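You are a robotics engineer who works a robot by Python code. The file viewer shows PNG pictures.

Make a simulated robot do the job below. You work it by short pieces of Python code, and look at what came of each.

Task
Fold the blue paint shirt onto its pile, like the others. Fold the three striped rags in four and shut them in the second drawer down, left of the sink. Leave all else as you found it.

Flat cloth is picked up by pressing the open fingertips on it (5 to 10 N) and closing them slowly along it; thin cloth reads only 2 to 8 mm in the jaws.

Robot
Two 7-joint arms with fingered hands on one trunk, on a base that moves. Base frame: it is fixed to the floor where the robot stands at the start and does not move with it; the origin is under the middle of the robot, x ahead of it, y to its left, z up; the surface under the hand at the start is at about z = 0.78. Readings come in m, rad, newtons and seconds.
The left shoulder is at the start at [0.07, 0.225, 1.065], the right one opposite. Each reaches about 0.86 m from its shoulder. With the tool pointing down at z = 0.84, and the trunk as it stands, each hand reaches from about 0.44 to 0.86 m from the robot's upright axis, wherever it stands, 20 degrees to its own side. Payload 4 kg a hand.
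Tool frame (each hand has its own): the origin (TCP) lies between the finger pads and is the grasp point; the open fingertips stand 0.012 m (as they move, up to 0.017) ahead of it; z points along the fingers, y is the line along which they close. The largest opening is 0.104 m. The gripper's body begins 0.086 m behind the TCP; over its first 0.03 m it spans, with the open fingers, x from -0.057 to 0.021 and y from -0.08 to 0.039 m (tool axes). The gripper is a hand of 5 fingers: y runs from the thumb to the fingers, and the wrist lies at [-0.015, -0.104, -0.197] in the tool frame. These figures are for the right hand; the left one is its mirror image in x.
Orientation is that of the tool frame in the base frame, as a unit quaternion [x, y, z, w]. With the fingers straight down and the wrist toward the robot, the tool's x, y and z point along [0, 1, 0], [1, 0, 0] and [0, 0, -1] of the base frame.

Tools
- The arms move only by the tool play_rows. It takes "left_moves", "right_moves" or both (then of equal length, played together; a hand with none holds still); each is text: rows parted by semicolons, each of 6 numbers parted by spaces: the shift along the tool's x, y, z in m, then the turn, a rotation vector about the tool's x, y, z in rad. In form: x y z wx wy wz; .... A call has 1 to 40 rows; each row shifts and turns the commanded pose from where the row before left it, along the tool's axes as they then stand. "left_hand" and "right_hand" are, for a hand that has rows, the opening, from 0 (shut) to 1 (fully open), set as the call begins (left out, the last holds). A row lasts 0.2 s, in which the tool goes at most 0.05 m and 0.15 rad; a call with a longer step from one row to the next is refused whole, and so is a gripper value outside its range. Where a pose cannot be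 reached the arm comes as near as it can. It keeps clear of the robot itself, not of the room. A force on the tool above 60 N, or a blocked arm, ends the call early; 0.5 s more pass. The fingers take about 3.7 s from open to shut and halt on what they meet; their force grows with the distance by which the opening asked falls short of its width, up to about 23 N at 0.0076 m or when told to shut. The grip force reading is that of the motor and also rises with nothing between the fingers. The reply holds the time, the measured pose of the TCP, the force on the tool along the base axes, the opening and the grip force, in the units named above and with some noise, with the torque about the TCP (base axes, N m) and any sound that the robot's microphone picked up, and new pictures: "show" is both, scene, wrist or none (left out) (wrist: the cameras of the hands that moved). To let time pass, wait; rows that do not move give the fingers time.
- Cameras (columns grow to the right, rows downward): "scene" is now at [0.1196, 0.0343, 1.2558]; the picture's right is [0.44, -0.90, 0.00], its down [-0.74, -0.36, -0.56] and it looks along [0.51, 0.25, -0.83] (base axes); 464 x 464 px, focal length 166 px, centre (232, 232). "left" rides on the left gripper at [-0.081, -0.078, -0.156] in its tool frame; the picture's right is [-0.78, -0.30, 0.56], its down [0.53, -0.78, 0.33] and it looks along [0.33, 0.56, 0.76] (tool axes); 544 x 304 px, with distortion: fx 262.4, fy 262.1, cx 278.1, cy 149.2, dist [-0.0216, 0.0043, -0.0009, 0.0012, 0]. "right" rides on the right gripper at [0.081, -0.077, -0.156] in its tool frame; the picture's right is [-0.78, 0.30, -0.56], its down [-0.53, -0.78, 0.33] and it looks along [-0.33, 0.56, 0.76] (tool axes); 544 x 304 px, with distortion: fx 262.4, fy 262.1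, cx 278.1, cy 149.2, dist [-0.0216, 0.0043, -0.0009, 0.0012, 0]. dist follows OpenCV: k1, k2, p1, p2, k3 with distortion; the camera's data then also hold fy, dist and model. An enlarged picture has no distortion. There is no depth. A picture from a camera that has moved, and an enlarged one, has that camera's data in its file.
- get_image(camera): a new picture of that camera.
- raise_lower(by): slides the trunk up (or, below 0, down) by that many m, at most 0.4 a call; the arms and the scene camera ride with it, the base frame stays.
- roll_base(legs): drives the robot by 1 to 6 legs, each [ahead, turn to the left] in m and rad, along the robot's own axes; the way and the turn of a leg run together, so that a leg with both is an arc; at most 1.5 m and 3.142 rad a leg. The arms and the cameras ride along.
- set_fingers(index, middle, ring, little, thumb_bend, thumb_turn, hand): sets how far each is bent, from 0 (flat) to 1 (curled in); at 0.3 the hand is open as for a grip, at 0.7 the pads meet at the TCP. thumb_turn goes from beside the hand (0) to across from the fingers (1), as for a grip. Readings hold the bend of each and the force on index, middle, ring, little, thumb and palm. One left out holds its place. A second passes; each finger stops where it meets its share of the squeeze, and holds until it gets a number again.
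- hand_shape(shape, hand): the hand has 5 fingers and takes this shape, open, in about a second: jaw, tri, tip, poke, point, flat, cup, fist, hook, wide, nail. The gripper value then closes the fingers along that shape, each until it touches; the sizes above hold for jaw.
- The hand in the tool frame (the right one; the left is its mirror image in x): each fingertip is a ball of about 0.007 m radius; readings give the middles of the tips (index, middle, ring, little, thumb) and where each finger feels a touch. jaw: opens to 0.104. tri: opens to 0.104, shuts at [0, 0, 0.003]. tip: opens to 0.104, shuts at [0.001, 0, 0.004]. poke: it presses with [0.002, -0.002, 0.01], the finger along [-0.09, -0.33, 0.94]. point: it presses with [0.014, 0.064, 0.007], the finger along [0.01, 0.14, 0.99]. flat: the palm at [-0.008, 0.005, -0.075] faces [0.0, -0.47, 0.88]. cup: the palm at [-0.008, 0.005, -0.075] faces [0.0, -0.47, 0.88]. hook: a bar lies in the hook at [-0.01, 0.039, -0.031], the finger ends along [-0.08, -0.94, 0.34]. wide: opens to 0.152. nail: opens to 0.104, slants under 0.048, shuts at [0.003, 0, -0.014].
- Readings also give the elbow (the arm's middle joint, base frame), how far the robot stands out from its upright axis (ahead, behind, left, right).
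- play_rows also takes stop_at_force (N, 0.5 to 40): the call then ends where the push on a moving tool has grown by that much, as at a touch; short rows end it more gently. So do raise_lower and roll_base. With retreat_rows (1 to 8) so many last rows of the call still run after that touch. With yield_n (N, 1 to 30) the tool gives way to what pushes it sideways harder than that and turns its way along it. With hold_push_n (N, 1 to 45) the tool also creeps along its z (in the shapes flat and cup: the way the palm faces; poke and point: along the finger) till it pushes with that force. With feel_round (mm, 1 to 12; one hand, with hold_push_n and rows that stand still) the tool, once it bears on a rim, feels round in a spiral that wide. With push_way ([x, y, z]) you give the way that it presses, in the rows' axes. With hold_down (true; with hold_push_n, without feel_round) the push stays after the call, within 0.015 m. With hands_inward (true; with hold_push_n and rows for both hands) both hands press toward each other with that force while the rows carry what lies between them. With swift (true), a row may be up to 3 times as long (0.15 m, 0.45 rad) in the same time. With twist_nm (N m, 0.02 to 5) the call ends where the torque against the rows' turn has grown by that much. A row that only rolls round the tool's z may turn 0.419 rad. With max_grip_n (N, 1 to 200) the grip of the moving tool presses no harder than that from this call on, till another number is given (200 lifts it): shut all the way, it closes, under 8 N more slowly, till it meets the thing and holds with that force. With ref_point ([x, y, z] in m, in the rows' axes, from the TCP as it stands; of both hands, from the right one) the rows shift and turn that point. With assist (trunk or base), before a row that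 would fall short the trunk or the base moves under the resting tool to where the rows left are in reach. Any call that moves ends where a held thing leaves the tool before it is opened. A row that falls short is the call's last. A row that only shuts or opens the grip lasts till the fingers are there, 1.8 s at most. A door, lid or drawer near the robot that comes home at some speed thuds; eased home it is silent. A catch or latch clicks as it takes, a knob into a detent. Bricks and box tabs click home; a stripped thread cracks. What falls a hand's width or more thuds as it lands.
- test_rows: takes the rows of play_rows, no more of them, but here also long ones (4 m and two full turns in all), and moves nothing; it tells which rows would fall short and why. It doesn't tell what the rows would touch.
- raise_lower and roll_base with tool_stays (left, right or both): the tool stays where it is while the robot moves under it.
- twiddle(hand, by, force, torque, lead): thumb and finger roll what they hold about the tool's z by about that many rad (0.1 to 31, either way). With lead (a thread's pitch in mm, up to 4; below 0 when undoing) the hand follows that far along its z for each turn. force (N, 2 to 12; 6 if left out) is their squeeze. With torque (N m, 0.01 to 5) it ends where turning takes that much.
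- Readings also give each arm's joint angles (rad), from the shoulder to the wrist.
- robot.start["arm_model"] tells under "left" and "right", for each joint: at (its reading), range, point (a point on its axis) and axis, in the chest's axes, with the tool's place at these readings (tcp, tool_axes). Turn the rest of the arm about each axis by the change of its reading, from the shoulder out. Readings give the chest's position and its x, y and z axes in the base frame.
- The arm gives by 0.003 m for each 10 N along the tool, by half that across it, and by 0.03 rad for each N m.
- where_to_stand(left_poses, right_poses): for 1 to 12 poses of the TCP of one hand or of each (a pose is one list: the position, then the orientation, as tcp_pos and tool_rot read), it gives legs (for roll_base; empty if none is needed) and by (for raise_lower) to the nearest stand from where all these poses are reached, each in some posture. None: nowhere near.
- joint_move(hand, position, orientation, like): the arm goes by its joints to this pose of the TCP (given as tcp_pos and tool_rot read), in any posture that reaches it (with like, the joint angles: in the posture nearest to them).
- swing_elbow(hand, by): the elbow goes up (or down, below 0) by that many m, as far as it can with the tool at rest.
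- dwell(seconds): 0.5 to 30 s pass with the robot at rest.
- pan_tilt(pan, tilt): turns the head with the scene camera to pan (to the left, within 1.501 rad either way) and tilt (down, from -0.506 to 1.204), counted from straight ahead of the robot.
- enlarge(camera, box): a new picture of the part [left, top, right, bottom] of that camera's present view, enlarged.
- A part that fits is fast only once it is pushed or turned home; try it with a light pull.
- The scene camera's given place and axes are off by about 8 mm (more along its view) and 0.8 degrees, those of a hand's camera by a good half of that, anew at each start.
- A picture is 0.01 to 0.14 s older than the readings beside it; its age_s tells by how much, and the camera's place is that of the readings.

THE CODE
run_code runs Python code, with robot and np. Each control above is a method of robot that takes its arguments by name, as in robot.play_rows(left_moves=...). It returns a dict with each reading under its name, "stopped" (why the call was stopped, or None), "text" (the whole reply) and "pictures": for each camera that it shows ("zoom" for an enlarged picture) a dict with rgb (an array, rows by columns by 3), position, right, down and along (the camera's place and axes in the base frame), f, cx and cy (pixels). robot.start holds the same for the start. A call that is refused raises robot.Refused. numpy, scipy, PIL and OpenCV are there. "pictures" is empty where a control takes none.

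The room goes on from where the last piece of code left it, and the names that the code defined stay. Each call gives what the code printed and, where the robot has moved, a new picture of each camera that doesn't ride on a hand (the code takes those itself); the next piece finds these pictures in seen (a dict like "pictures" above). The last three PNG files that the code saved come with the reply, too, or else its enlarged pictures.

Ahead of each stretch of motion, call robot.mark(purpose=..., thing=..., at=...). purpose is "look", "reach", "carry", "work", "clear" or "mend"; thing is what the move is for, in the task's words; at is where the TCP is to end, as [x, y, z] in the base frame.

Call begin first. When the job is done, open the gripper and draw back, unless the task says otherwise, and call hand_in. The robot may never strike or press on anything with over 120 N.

Request:
begin()

```text
The code runs in /workdir/runs/start0.
clock: 0.0
left_tcp_pos: [0.4277, 0.4362, 0.9987]
left_tool_rot: [0.707, 0.707, 0.0, 0.0]
left_force: [0.0, 0.0, 0.0]
left_wrist_torque: [0.0, 0.0, 0.0]
left_gripper_width: 0.1037
left_gripper_force: 0.0
left_shape: jaw
left_bend: [0.3, 0.3, 0.3, 0.3, 0.3, 0.97]
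left_finger forces: [0.0, 0.0, 0.1, 0.0, 0.0, 0.0]
left_fingertips: [[-0.006, 0.0582, 0.0036], [0.0104, 0.0592, 0.003], [0.0279, 0.0596, 0.0], [0.0426, 0.0567, -0.0196], [-0.0003, -0.0585, 0.0028]]
left_joint angles: [0.321, 1.26, 0.379, 2.063, 1.326, -1.74, 0.363]
left_elbow: [0.117, 0.542, 0.982]
right_tcp_pos: [0.6102, -0.0168, 0.9827]
right_tool_rot: [0.707, 0.708, -0.001, 0.001]
right_force: [0.0, 0.0, 0.0]
right_wrist_torque: [0.0, 0.0, 0.0]
right_gripper_width: 0.1037
right_gripper_force: 0.0
right_shape: jaw
right_bend: [0.3, 0.3, 0.3, 0.3, 0.3, 0.97]
right_finger forces: [0.1, 0.1, 0.0, 0.0, 0.1, 0.0]
right_fingertips: [[0.0061, 0.0586, 0.0028], [-0.0113, 0.059, 0.0043], [-0.0279, 0.0601, -0.0002], [-0.043, 0.0571, -0.0187], [-0.0002, -0.0588, 0.0026]]
right_joint angles: [1.482, 0.248, -1.086, 1.527, 0.838, -1.745, 1.031]
right_elbow: [0.394, -0.288, 1.045]
trunk travel left (down, up): [-0.56, 0.38]
robot x, y, heading: [-0.0005, -0.0029, 0.003]
stands out: [0.69, 0.27, 0.61, 0.36]
chest position: [0.0002, 0.0003, 1.0647]
chest axes: [[1.0, 0.0, -0.0002], [0.0, 1.0, -0.0002], [0.0002, 0.0002, 1.0]]
head pan, tilt: [0.454, 0.972]
at 0 s; pictures: scene
```

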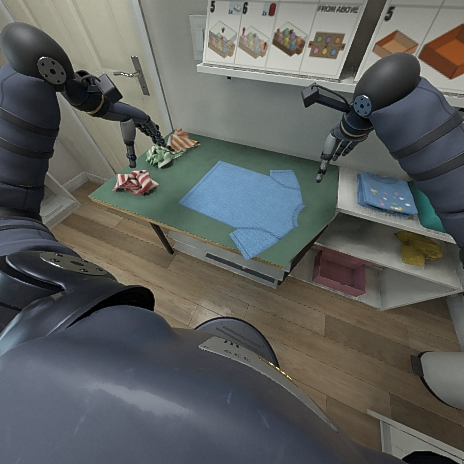

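```python
import pprint
print(robot.start.keys())
print(robot.start['text'] if 'text' in robot.start else '')
pprint.pprint(robot.start['arm_model'])
p=robot.start['pictures']['scene']
print({k:(v if k!='rgb' else v.shape) for k,v in p.items()})
print([m for m in dir(robot) if not m.startswith('_')])
from PIL import Image
r=robot.enlarge(camera='scene',box=[80,110,350,300])
print(r['text'])
z=r['pictures']['zoom']; print({k:(v if k!='rgb' else v.shape) for k,v in z.items()})
Image.fromarray(z['rgb']).save('a.png')
r=robot.enlarge(camera='scene',box=[320,150,464,310])
Image.fromarray(r['pictures']['zoom']['rgb']).save('b.png')
l=robot.get_image(camera='left')['pictures']['left']; rr=robot.get_image(camera='right')['pictures']['right']
print({k:(v if k!='rgb' else v.shape) for k,v in l.items()})
Image.fromarray(np.vstack([l['rgb'],rr['rgb']])).resize((1088,1216),Image.LANCZOS).save('c.png')
```

```text
dict_keys(['stopped', 'text', 'clock', 'left_tcp_pos', 'left_tool_rot', 'left_force', 'left_wrist_torque', 'left_gripper_width', 'left_gripper_force', 'left_shape', 'left_bend', 'left_finger forces', 'left_fingertips', 'left_joint angles', 'left_elbow', 'right_tcp_pos', 'right_tool_rot', 'right_force', 'right_wrist_torque', 'right_gripper_width', 'right_gripper_force', 'right_shape', 'right_bend', 'right_finger forces', 'right_fingertips', 'right_joint angles', 'right_elbow', 'trunk travel left (down, up)', 'robot x, y, heading', 'stands out', 'chest position', 'chest axes', 'head pan, tilt', 'pictures', 'arm_model'])
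clock: 0.0
left_tcp_pos: [0.4277, 0.4362, 0.9987]
left_tool_rot: [0.707, 0.707, 0.0, 0.0]
left_force: [0.0, 0.0, 0.0]
left_wrist_torque: [0.0, 0.0, 0.0]
left_gripper_width: 0.1037
left_gripper_force: 0.0
left_shape: jaw
left_bend: [0.3, 0.3, 0.3, 0.3, 0.3, 0.97]
left_finger forces: [0.0, 0.0, 0.1, 0.0, 0.0, 0.0]
left_fingertips: [[-0.006, 0.0582, 0.0036], [0.0104, 0.0592, 0.003], [0.0279, 0.0596, 0.0], [0.0426, 0.0567, -0.0196], [-0.0003, -0.0585, 0.0028]]
left_joint angles: [0.321, 1.26, 0.379, 2.063, 1.326, -1.74, 0.363]
left_elbow: [0.117, 0.542, 0.982]
right_tcp_pos: [0.6102, -0.0168, 0.9827]
right_tool_rot: [0.707, 0.708, -0.001, 0.001]
right_force: [0.0, 0.0, 0.0]
right_wrist_torque: [0.0, 0.0, 0.0]
right_gripper_width: 0.1037
right_gripper_force: 0.0
right_shape: jaw
right_bend: [0.3, 0.3, 0.3, 0.3, 0.3, 0.97]
right_finger forces: [0.1, 0.1, 0.0, 0.0, 0.1, 0.0]
right_fingertips: [[0.0061, 0.0586, 0.0028], [-0.0113, 0.059, 0.0043], [-0.0279, 0.0601, -0.0002], [-0.043, 0.0571, -0.0187], [-0.0002, -0.0588, 0.0026]]
right_joint angles: [1.482, 0.248, -1.086, 1.527, 0.838, -1.745, 1.031]
right_elbow: [0.394, -0.288, 1.045]
trunk travel left (down, up): [-0.56, 0.38]
robot x, y, heading: [-0.0005, -0.0029, 0.003]
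stands out: [0.69, 0.27, 0.61, 0.36]
chest position: [0.0002, 0.0003, 1.0647]
chest axes: [[1.0, 0.0, -0.0002], [0.0, 1.0, -0.0002], [0.0002, 0.0002, 1.0]]
head pan, tilt: [0.454, 0.972]
{'left': {'at': [0.32097, 1.26013, 0.37786, 2.06211, 1.32645, -1.73922, 0.3632],
          'axis': [[0.0, -1.0, -0.0002],
                   [0.9489, -0.0001, 0.3156],
                   [-0.0964, -0.9522, 0.2898],
                   [0.6294, -0.2839, -0.7234],
                   [-0.6344, 0.3499, -0.6893],
                   [-0.2832, -0.9349, -0.214],
                   [-0.6028, 0.0, 0.7979]],
          'point': [[0.0698, 0.1548, 0.0001],
                    [0.0698, 0.2248, 0.0001],
                    [0.0794, 0.3191, -0.0286],
                    [0.1171, 0.5413, -0.083],
                    [0.189, 0.5244, -0.0138],
                    [0.3227, 0.4507, 0.1315],
                    [0.3559, 0.4507, 0.0876]],
          'range': [[-1.15192, 2.96706],
                    [-0.40143, 2.56563],
                    [-2.56563, 2.56563],
                    [0.03491, 2.51327],
                    [-2.86234, 2.86234],
                    [-2.00713, 2.00713],
                    [-3.00197, 3.00197]],
          'slides': [False, False, False, False, False, False, False],
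          'tcp': [0.4274, 0.4357, -0.0656],
          'tool_axes': [[-0.0003, 1.0, -0.0002],
                        [1.0, 0.0003, 0.0012],
                        [0.0012, -0.0002, -1.0]]},
 'right': {'at': [1.48196,
                  0.24714,
                  -1.08507,
                  1.52734,
                  0.83846,
                  -1.74463,
                  1.03166],
           'axis': [[0.0, -1.0, -0.0002],
                    [-0.0886, 0.0002, -0.9961],
                    [0.9658, -0.2447, -0.0859],
                    [-0.0354, -0.4528, 0.8909],
                    [0.2986, 0.846, 0.4418],
                    [0.6855, -0.5122, 0.5174],
                    [0.6024, -0.0001, -0.7982]],
           'point': [[0.0698, -0.1552, 0.0],
                     [0.0698, -0.2252, 0.0],
                     [0.1654, -0.2494, -0.0085],
                     [0.3937, -0.2888, -0.0194],
                     [0.4424, -0.2105, 0.0223],
                     [0.5053, -0.0322, 0.1155],
                     [0.5384, -0.0322, 0.0716]],
           'range': [[-1.15192, 2.96706],
                     [-0.40143, 2.56563],
                     [-2.56563, 2.56563],
                     [0.03491, 2.51327],
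                     [-2.86234, 2.86234],
                     [-2.00713, 2.00713],
                     [-3.00197, 3.00197]],
           'slides': [False, False, False, False, False, False, False],
           'tcp': [0.6099, -0.0172, -0.0817],
           'tool_axes': [[-0.001, 1.0, -0.0009],
                         [1.0, 0.001, 0.0007],
                         [0.0007, -0.0009, -1.0]]}}
{'position': array([0.1196, 0.0343, 1.2558]), 'right': array([ 4.388e-01, -8.986e-01,  1.000e-04]), 'down': array([-0.7424, -0.3626, -0.5634]), 'along': array([ 0.5063,  0.2472, -0.8262]), 'f': 166.3, 'cx': 232.0, 'cy': 232.0, 'age_s': 0.043, 'rgb': (464, 464, 3)}
['Refused', 'start']
1.72 times; it has an f, cx and cy of its own
{'position': array([0.1196, 0.0343, 1.2558]), 'right': array([ 4.388e-01, -8.986e-01,  1.000e-04]), 'down': array([-0.7424, -0.3626, -0.5634]), 'along': array([ 0.5063,  0.2472, -0.8262]), 'f': 285.8, 'cx': 261.2, 'cy': 278.4, 'age_s': 0.043, 'rgb': (464, 464, 3)}
{'position': array([0.3505, 0.3553, 1.1545]), 'right': array([-0.295 , -0.7774, -0.5556]), 'down': array([-0.7763,  0.5339, -0.335 ]), 'along': array([ 0.5571,  0.3326, -0.7609]), 'f': 262.4, 'cx': 278.1, 'cy': 149.2, 'fy': 262.1, 'dist': array([-0.0216,  0.0043, -0.0009,  0.0012,  0.    ]), 'model': 'radial', 'age_s': 0.034, 'rgb': (304, 544, 3)}
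at 0 s; pictures: a.png, b.png, c.png
```

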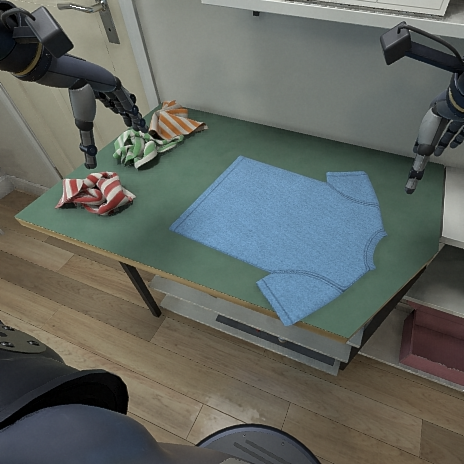

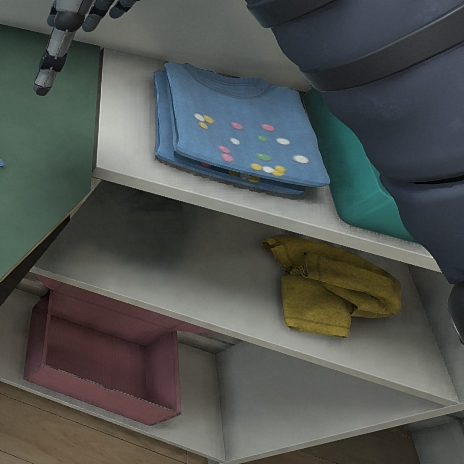

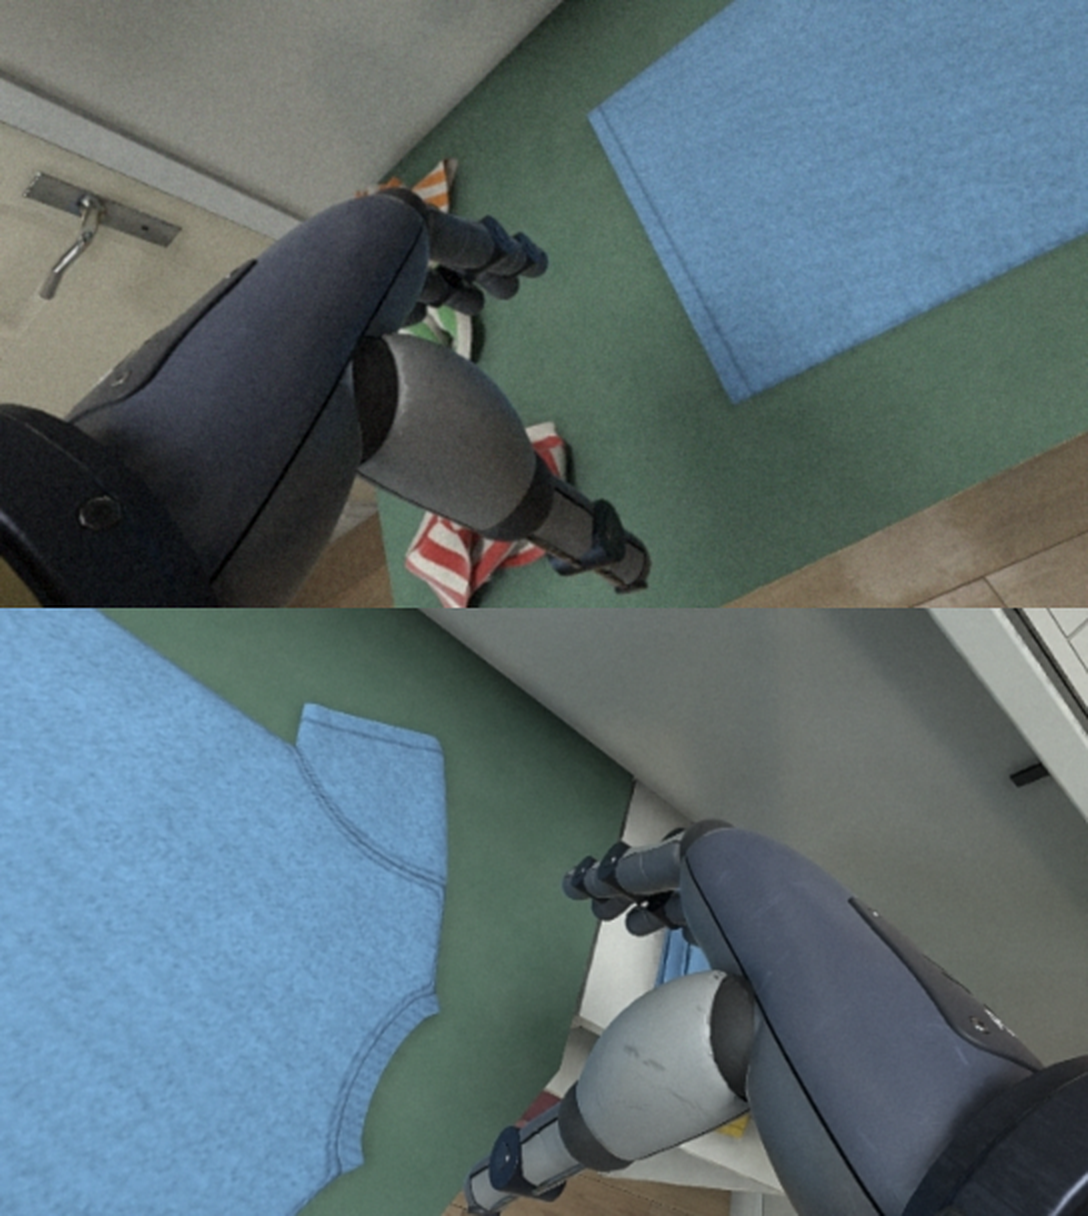

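```python
import cv2
from scipy.spatial.transform import Rotation as Rot, Slerp
from PIL import Image, ImageDraw
def ray(p,u,v):
    if 'dist' in p and p.get('dist') is not None:
        K=np.array([[p['f'],0,p['cx']],[0,p.get('fy',p['f']),p['cy']],[0,0,1.]])
        x,y=cv2.undistortPoints(np.array([[[u,v]]],float),K,np.array(p['dist'],float))[0,0]
    else:
        x=(u-p['cx'])/p['f']; y=(v-p['cy'])/p['f']
    d=np.array(p['along'])+x*np.array(p['right'])+y*np.array(p['down'])
    return np.array(p['position']),d/np.linalg.norm(d)
def onz(p,u,v,z):
    o,d=ray(p,u,v); return o+d*(z-o[2])/d[2]
def proj(p,P):
    P=np.atleast_2d(np.array(P,float))-np.array(p['position'])
    X=P@np.array(p['right']);Y=P@np.array(p['down']);Z=P@np.array(p['along'])
    Z=np.where(Z>1e-3,Z,1e-3)
    x=X/Z;y=Y/Z
    if p.get('dist') is not None:
        k1,k2,p1,p2,k3=p['dist']; r2=x*x+y*y; k=1+k1*r2+k2*r2*r2+k3*r2**3
        x,y=x*k+2*p1*x*y+p2*(r2+2*x*x), y*k+p1*(r2+2*y*y)+2*p2*x*y
    return np.stack([p['f']*x+p['cx'],p.get('fy',p['f'])*y+p['cy']],1)
def tri(*obs):
    A=np.zeros((3,3));b=np.zeros(3);rs=[]
    for p,u,v in obs:
        o,d=ray(p,u,v);M=np.eye(3)-np.outer(d,d);A+=M;b+=M@o;rs.append((o,M))
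    X=np.linalg.solve(A,b)
    return X,[round(float(np.linalg.norm(M@(X-o))),4) for o,M in rs]
def ortho(p,z,x0,x1,y0,y1,s=1000,grid=0.05,name=None):
    # top view: up = +x, left = +y
    W=int(round((y1-y0)*s));H=int(round((x1-x0)*s))
    ys=y1-(np.arange(W)+.5)/s; xs=x1-(np.arange(H)+.5)/s
    Y,X=np.meshgrid(ys,xs)
    uv=proj(p,np.stack([X.ravel(),Y.ravel(),np.full(X.size,z)],1)).astype(np.float32)
    im=cv2.remap(p['rgb'],uv[:,0].reshape(H,W),uv[:,1].reshape(H,W),cv2.INTER_CUBIC)
    if grid:
        ov=im.copy()
        for x in np.arange(np.ceil(x0/grid-1e-6)*grid,x1,grid):
            r=int(round((x1-x)*s)); cv2.line(ov,(0,r),(W,r),(255,255,0),1)
        for y in np.arange(np.ceil(y0/grid-1e-6)*grid,y1,grid):
            c=int(round((y1-y)*s)); cv2.line(ov,(c,0),(c,H),(255,255,0),1)
        im=cv2.addWeighted(ov,0.3,im,0.7,0)
        for x in np.arange(np.ceil(x0/grid-1e-6)*grid,x1,grid):
            r=int(round((x1-x)*s)); cv2.putText(im,'%.2f'%x,(2,r-2),0,0.38,(255,255,0),1)
        for y in np.arange(np.ceil(y0/grid-1e-6)*grid,y1,grid):
            c=int(round((y1-y)*s)); cv2.putText(im,'%.2f'%y,(c+2,11),0,0.38,(255,255,0),1)
    if name: Image.fromarray(im).save(name)
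    return im
def zoom(box,name=None,cam='scene',up=1):
    z=robot.enlarge(camera=cam,box=[int(b) for b in box])['pictures']['zoom']
    if name:
        im=Image.fromarray(z['rgb'])
        if up!=1: im=im.resize((im.width*up,im.height*up),Image.LANCZOS)
        im.save(name)
    return z
np.set_printoptions(precision=4,suppress=True)
S0=robot.start['pictures']['scene']; L0=l; R0=rr
zt=zoom([80,90,350,300])
ortho(zt,0.78,0.25,0.95,-0.2,0.95,name='a.png')
zp0=zoom([350,160,430,240],'b.png',up=2)
zr0=zoom([105,115,205,215],'c.png',up=2)
```

```text
at 0 s; pictures: a.png, b.png, c.png
```

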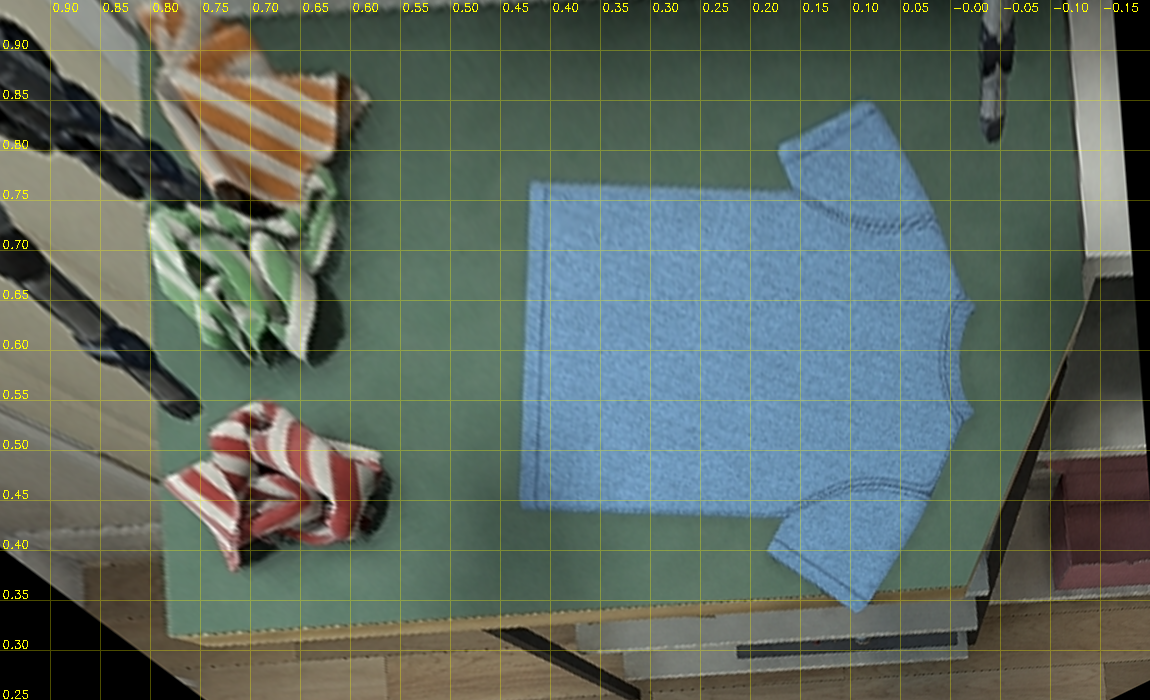

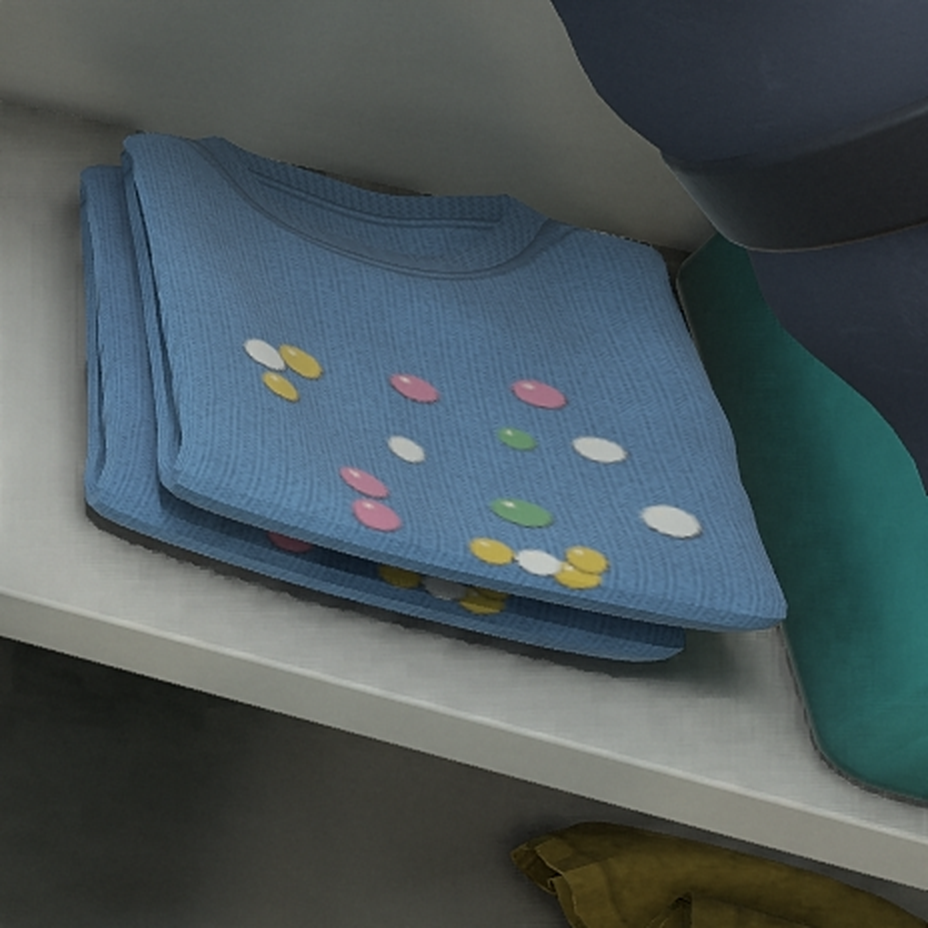

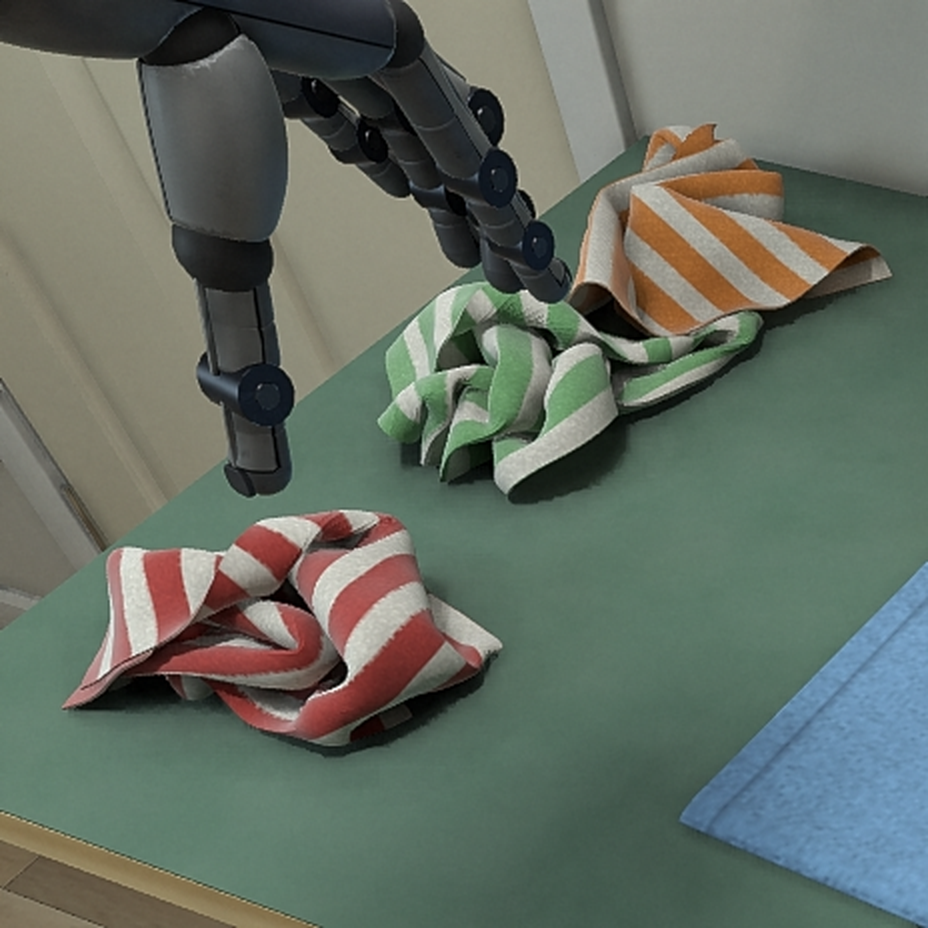

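```python
robot.mark(purpose='look',thing='pile of paint shirts and the sink',at=[0.6102,-0.0168,0.9827])
r=robot.pan_tilt(pan=-1.2,tilt=0.55)
P1=r['pictures']['scene']
Image.fromarray(P1['rgb']).resize((928,928),Image.LANCZOS).save('a.png')
print(r['text'])
```

```text
clock: 2.1
left_tcp_pos: [0.4277, 0.4361, 0.9987]
left_tool_rot: [0.707, 0.707, 0.001, 0.001]
left_force: [0.1, -0.1, 0.1]
left_wrist_torque: [0.01, 0.01, 0.0]
left_gripper_width: 0.1037
left_gripper_force: 0.0
left_shape: jaw
left_bend: [0.3, 0.3, 0.3, 0.3, 0.3, 0.97]
left_finger forces: [0.0, 0.0, 0.1, 0.0, 0.1, 0.0]
left_fingertips: [[-0.006, 0.0582, 0.0036], [0.0104, 0.0592, 0.003], [0.0279, 0.0596, 0.0], [0.0426, 0.0567, -0.0196], [-0.0003, -0.0585, 0.0028]]
left_joint angles: [0.321, 1.26, 0.379, 2.063, 1.326, -1.74, 0.363]
left_elbow: [0.117, 0.542, 0.982]
right_tcp_pos: [0.6102, -0.0168, 0.9827]
right_tool_rot: [0.707, 0.708, -0.001, 0.001]
right_force: [0.0, 0.0, 0.0]
right_wrist_torque: [0.0, 0.0, 0.01]
right_gripper_width: 0.1037
right_gripper_force: 0.0
right_shape: jaw
right_bend: [0.3, 0.3, 0.3, 0.3, 0.3, 0.97]
right_finger forces: [0.0, 0.0, 0.1, 0.0, 0.1, 0.0]
right_fingertips: [[0.0061, 0.0586, 0.0028], [-0.0113, 0.059, 0.0043], [-0.0279, 0.0601, -0.0002], [-0.043, 0.0571, -0.0187], [-0.0002, -0.0588, 0.0026]]
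right_joint angles: [1.482, 0.248, -1.086, 1.527, 0.838, -1.745, 1.031]
right_elbow: [0.394, -0.288, 1.045]
trunk travel left (down, up): [-0.56, 0.38]
robot x, y, heading: [-0.0005, -0.0029, 0.003]
stands out: [0.69, 0.27, 0.61, 0.36]
chest position: [0.0002, 0.0003, 1.0647]
chest axes: [[1.0, 0.0, -0.0001], [0.0, 1.0, -0.0002], [0.0001, 0.0002, 1.0]]
head pan, tilt: [-1.199, 0.552]
at 2 s; pictures: scene, a.png
```

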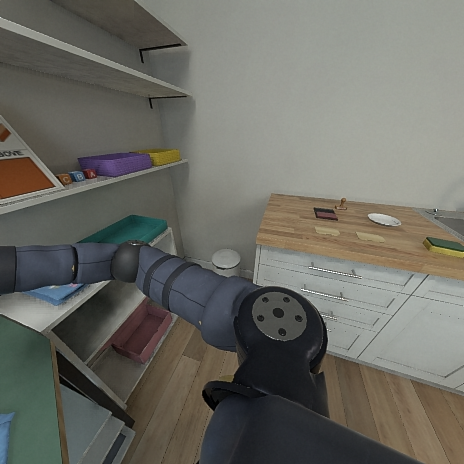

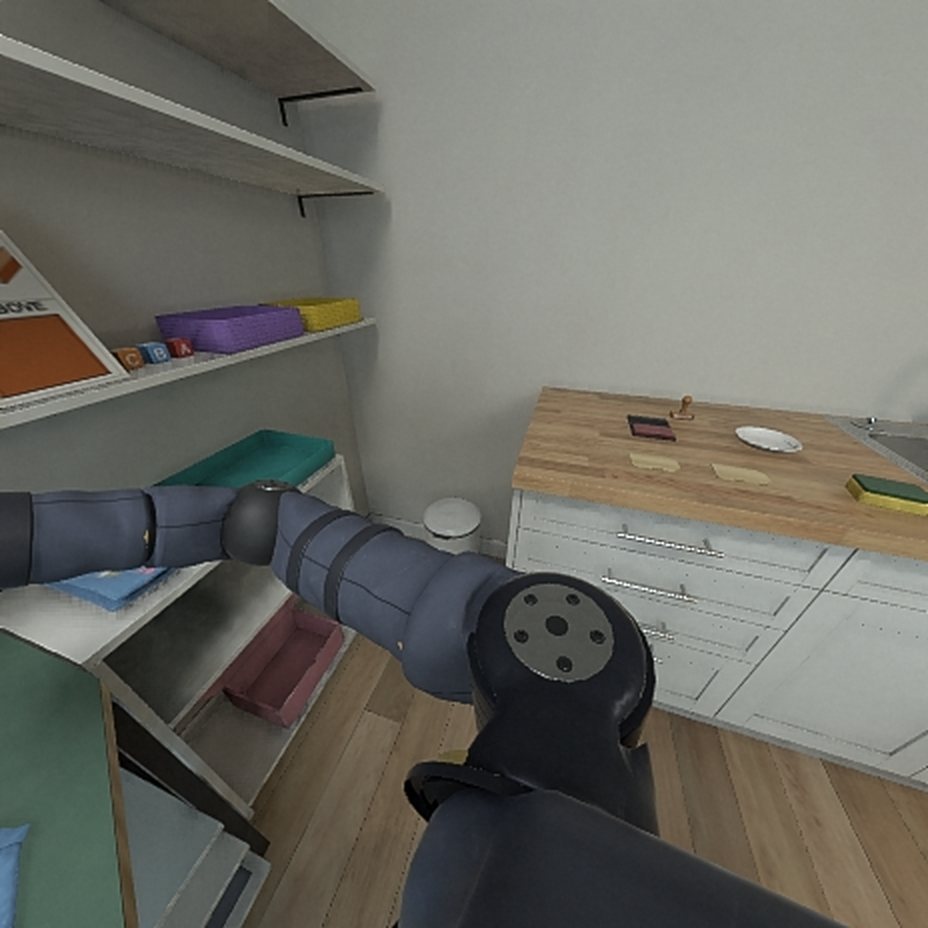

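```python
zd0=zoom([240,180,464,400],'a.png',up=2)
ortho(P1,0.0,-1.0,1.2,-2.0,0.3,s=400,grid=0.2,name='b.png')
zp1=zoom([0,200,190,390],'c.png',up=2)
print({k:v for k,v in P1.items() if k!='rgb'})
for nm,(u,v) in dict(fl=(514,484),bl=(545,388),fr=(928,555)).items():
    for z in (0.85,0.9):
        print(nm,z,onz(P1,u/2,v/2,z))
```

```text
{'position': array([ 0.086 , -0.0916,  1.2934]), 'right': array([-0.9318, -0.363 ,  0.0002]), 'down': array([-0.1902,  0.4878, -0.852 ]), 'along': array([ 0.3092, -0.7939, -0.5236]), 'f': 166.3, 'cx': 232.0, 'cy': 232.0, 'age_s': 0.04}
fl 0.85 [ 0.2076 -0.7235  0.85  ]
fl 0.9 [ 0.1939 -0.6522  0.9   ]
bl 0.85 [ 0.2555 -1.4315  0.85  ]
bl 0.9 [ 0.2364 -1.2804  0.9   ]
fr 0.85 [-0.5252 -0.7756  0.85  ]
fr 0.9 [-0.4563 -0.6984  0.9   ]
at 2 s; pictures: a.png, b.png, c.png
```

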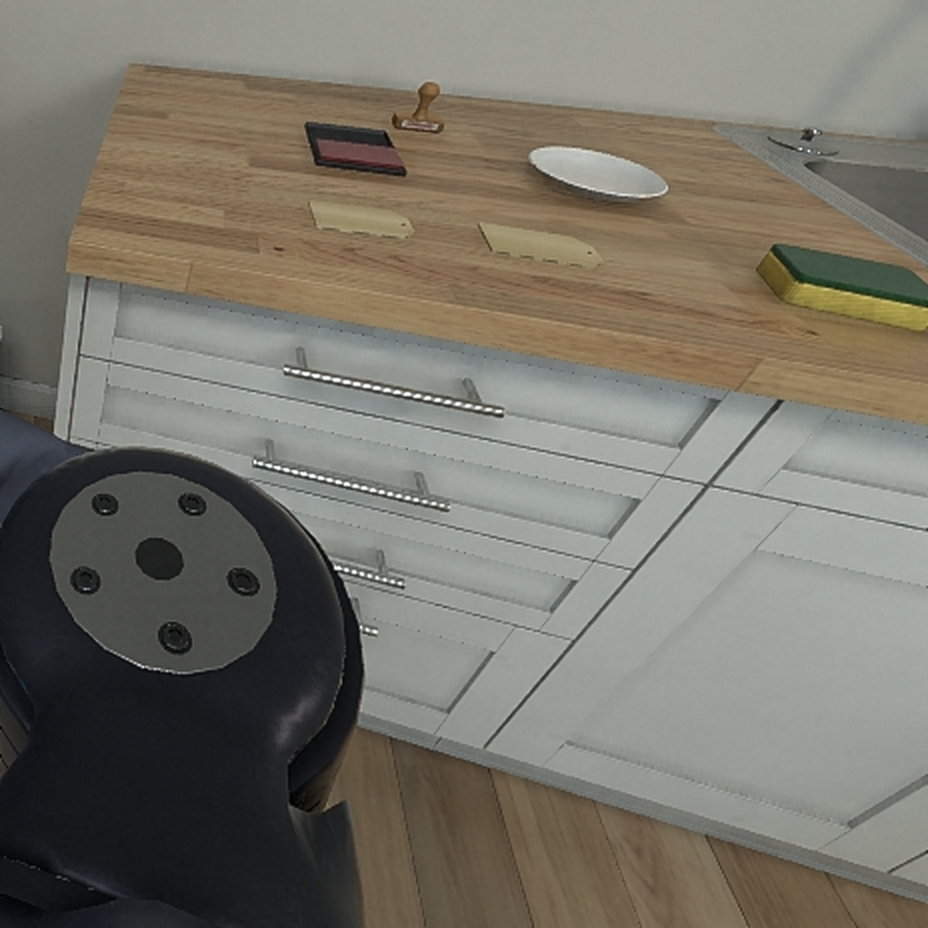

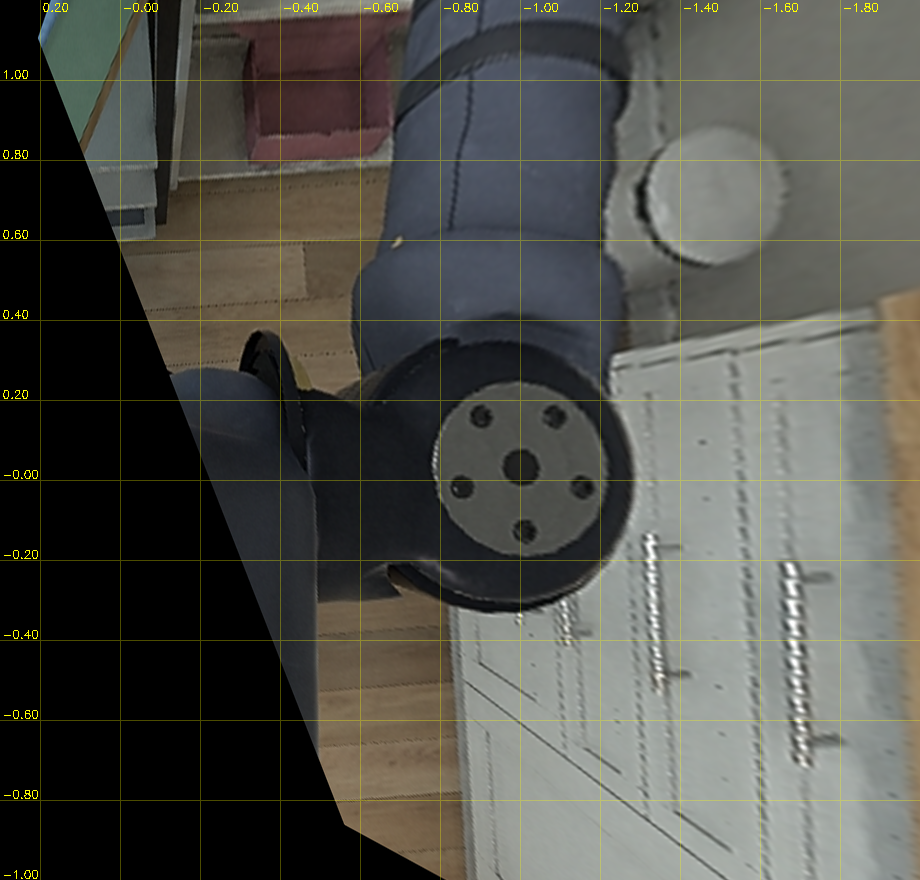

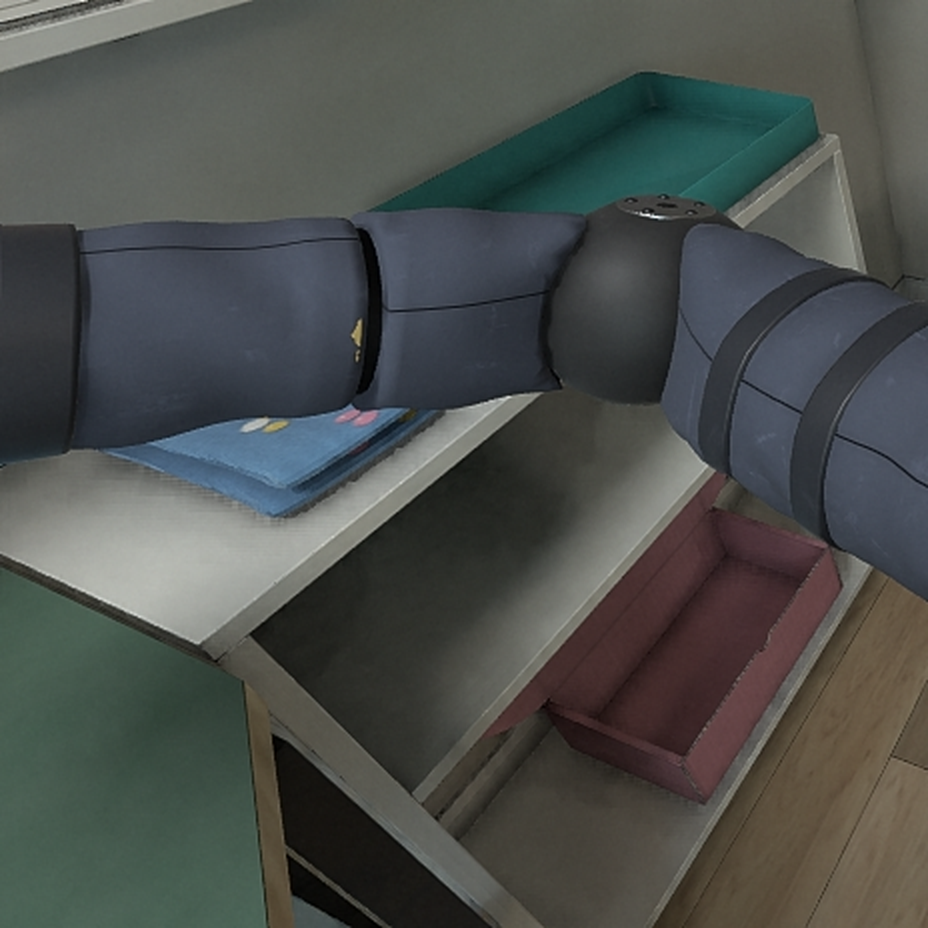

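```python
import time
print('pile top near-left',tri((zp0,168/2,482/2),(zp1,285/2,484/2)))
print('pile low near-left',tri((zp0,88/2,500/2),(zp1,278/2,512/2)))
print('white dot',tri((zp0,264/2,353/2),(zp1,254/2,425/2)))
zs=robot.start['pictures']['scene']
for nm,p,pts in [('R0',R0,[(305,704-608),(440,738-608),(297,748-608),(437,1015-608),(362,1165-608),(636,778-608),(578,1017-608)]),('L0',L0,[(588,117),(735,403)])]:
    for u,v in pts: print(nm,(u,v),onz(p,u/2,v/2,0.78))
# same points in scene zoom
def o2w(c,r,x1=0.95,y1=0.95,z=0.78): return np.array([x1-r/1000,y1-c/1000,z])
for nm,(c,r),(p,u,v) in [('farsl1',(779,148),(R0,305,96)),('farsl2',(870,100),(R0,440,130)),('collar',(975,308),(R0,437,407)),('hemfar',(531,182),(L0,588,117)),('hemnear',(520,508),(L0,735,403)),('shelfcorner',(1086,275),(R0,578,409))]:
    uv=proj(zt,o2w(c,r))[0]
    print(nm,o2w(c,r),tri((zt,*uv),(p,u/2,v/2)))
Image.fromarray(S0['rgb']).resize((1392,1392),Image.LANCZOS).save('a.png')
```

```text
pile top near-left (array([ 0.7159, -0.206 ,  0.8306]), [0.0077, 0.0077])
pile low near-left (array([ 0.7336, -0.1983,  0.8027]), [0.0075, 0.0075])
white dot (array([ 0.7702, -0.2229,  0.8453]), [0.0074, 0.0074])
R0 (305, 96) [0.8163 0.1615 0.78  ]
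R0 (440, 130) [0.8732 0.0677 0.78  ]
R0 (297, 140) [0.7785 0.1448 0.78  ]
R0 (437, 407) [ 0.655  -0.0377  0.78  ]
R0 (362, 557) [ 0.551  -0.0353  0.78  ]
R0 (636, 170) [ 1.0097 -0.1306  0.78  ]
R0 (578, 409) [ 0.7119 -0.1498  0.78  ]
L0 (588, 117) [0.7967 0.4108 0.78  ]
L0 (735, 403) [0.4612 0.4193 0.78  ]
farsl1 [0.802 0.171 0.78 ] (array([0.838 , 0.1736, 0.7538]), [0.0048, 0.0048])
farsl2 [0.85 0.08 0.78] (array([0.9017, 0.0757, 0.748 ]), [0.0077, 0.0077])
collar [ 0.642 -0.025  0.78 ] (array([ 0.6559, -0.033 ,  0.771 ]), [0.0072, 0.0072])
hemfar [0.768 0.419 0.78 ] (array([0.7597, 0.4086, 0.7982]), [0.01, 0.01])
hemnear [0.442 0.43  0.78 ] (array([0.4506, 0.4239, 0.7828]), [0.0108, 0.0108])
shelfcorner [ 0.675 -0.136  0.78 ] (array([ 0.722 , -0.1573,  0.7482]), [0.0103, 0.0103])
at 2 s; pictures: a.png
```

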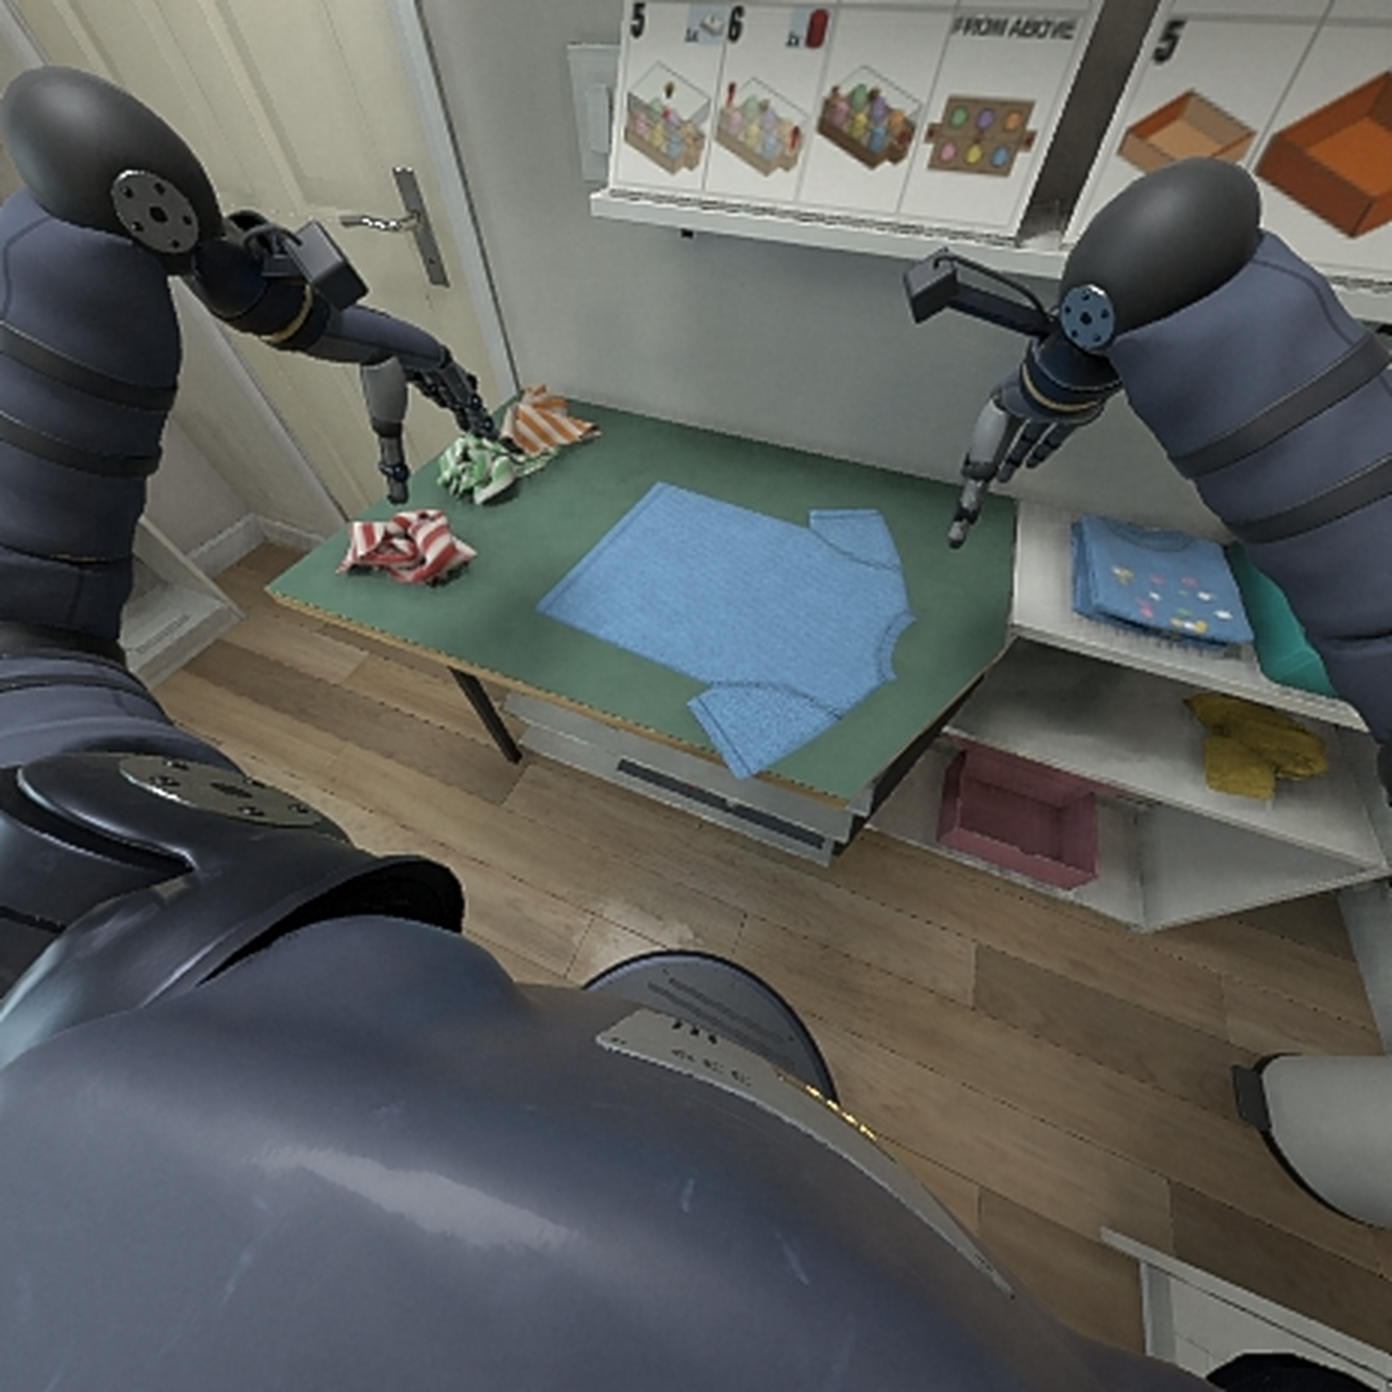

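```python
robot.mark(purpose='look',thing='blue paint shirt',at=[0.6102,-0.0168,0.9827])
r=robot.pan_tilt(pan=0.25,tilt=0.80)
ST=r
P2=r['pictures']['scene']
Image.fromarray(P2['rgb']).resize((928,928),Image.LANCZOS).save('a.png')
print({k:v for k,v in P2.items() if k!='rgb'})
def tips(r,h):
    R=Rot.from_quat(r[h+'_tool_rot']).as_matrix()
    return np.array(r[h+'_tcp_pos'])+np.array(r[h+'_fingertips'])@R.T
print(proj(P2,tips(r,'left')),proj(P2,tips(r,'right')))
print(type(r['left_tool_rot']),r['left_tool_rot'],r['left_joint angles'])
```

```text
{'position': array([0.1354, 0.0222, 1.27  ]), 'right': array([ 0.2476, -0.9689,  0.0001]), 'down': array([-0.6949, -0.1777, -0.6968]), 'along': array([ 0.6751,  0.1724, -0.7173]), 'f': 166.3, 'cx': 232.0, 'cy': 232.0, 'age_s': 0.04}
[[130.1828 190.8494]
 [125.6684 189.7773]
 [120.3875 188.08  ]
 [112.3044 182.1027]
 [ 98.0576 214.4457]] [[280.4363 183.9114]
 [285.6117 184.8972]
 [291.0235 184.1426]
 [297.2733 180.0194]
 [280.6608 204.3663]]
<class 'list'> [0.707, 0.707, 0.001, 0.001] [0.321, 1.26, 0.379, 2.063, 1.326, -1.74, 0.363]
at 4 s; pictures: scene, a.png
```

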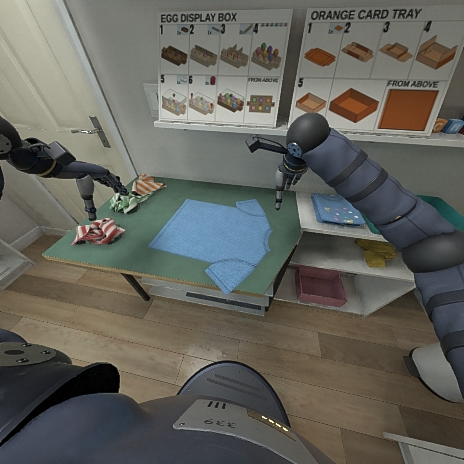

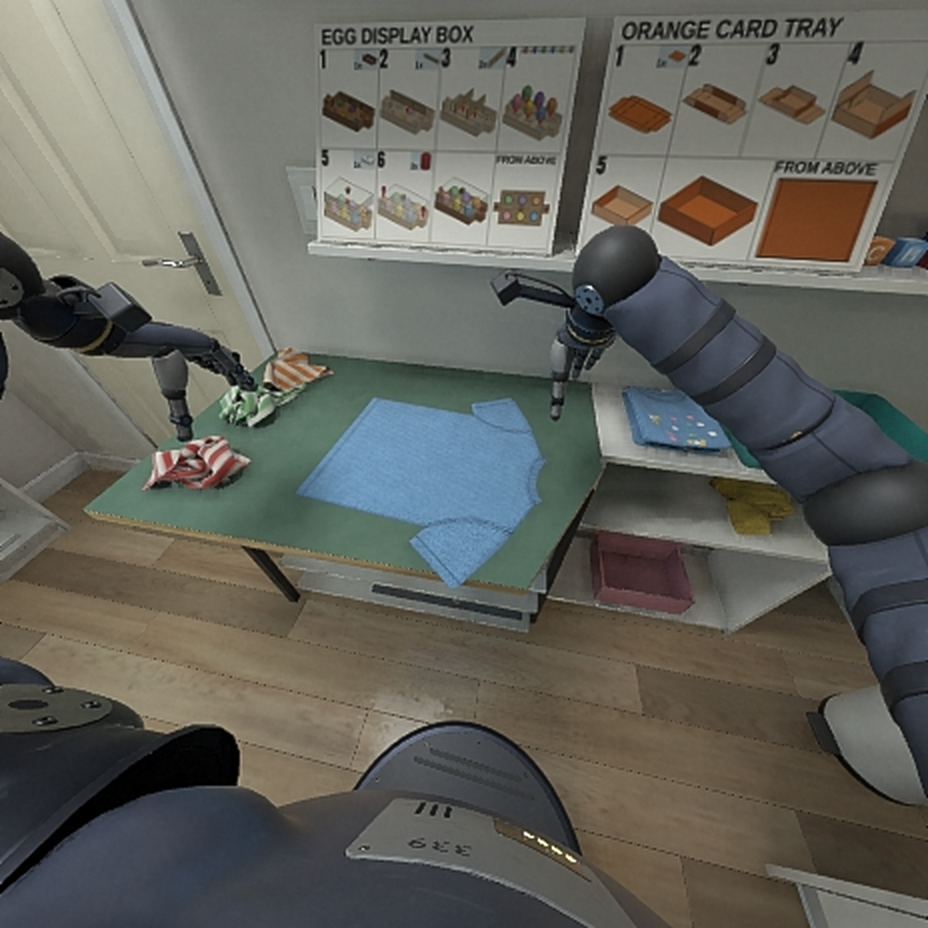

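```python
zL=zoom([70,160,148,238]); zR=zoom([245,150,323,228])
def draw(p,pts,up=2,col=(255,0,0)):
    im=cv2.resize(p['rgb'],None,fx=up,fy=up,interpolation=cv2.INTER_CUBIC)
    if len(pts):
        for u,v in proj(p,pts): cv2.circle(im,(int(round((u+.5)*up-.5)),int(round((v+.5)*up-.5))),3,col,-1)
    return im
print(proj(zL,tips(ST,'left'))*2,proj(zR,tips(ST,'right'))*2)
Image.fromarray(np.hstack([draw(zL,tips(ST,'left')),draw(zR,tips(ST,'right'))])).save('a.png')
zsh=zoom([140,170,290,320],'b.png',up=2)
zp2=zoom([292,170,372,250],'c.png',up=2)
print({k:v for k,v in zL.items() if k!='rgb'})
```

```text
[[716.0014 366.9991]
 [662.2909 354.2438]
 [599.4596 334.0497]
 [503.2887 262.9332]
 [333.7832 647.7426]] [[421.6839 403.4528]
 [483.2601 415.1816]
 [547.6481 406.2038]
 [622.0067 357.1468]
 [424.3558 646.821 ]]
{'position': array([0.1354, 0.0222, 1.27  ]), 'right': array([ 0.2476, -0.9689,  0.0001]), 'down': array([-0.6949, -0.1777, -0.6968]), 'along': array([ 0.6751,  0.1724, -0.7173]), 'f': 989.3, 'cx': 963.7, 'cy': 428.3, 'age_s': 0.04}
at 4 s; pictures: a.png, b.png, c.png
```

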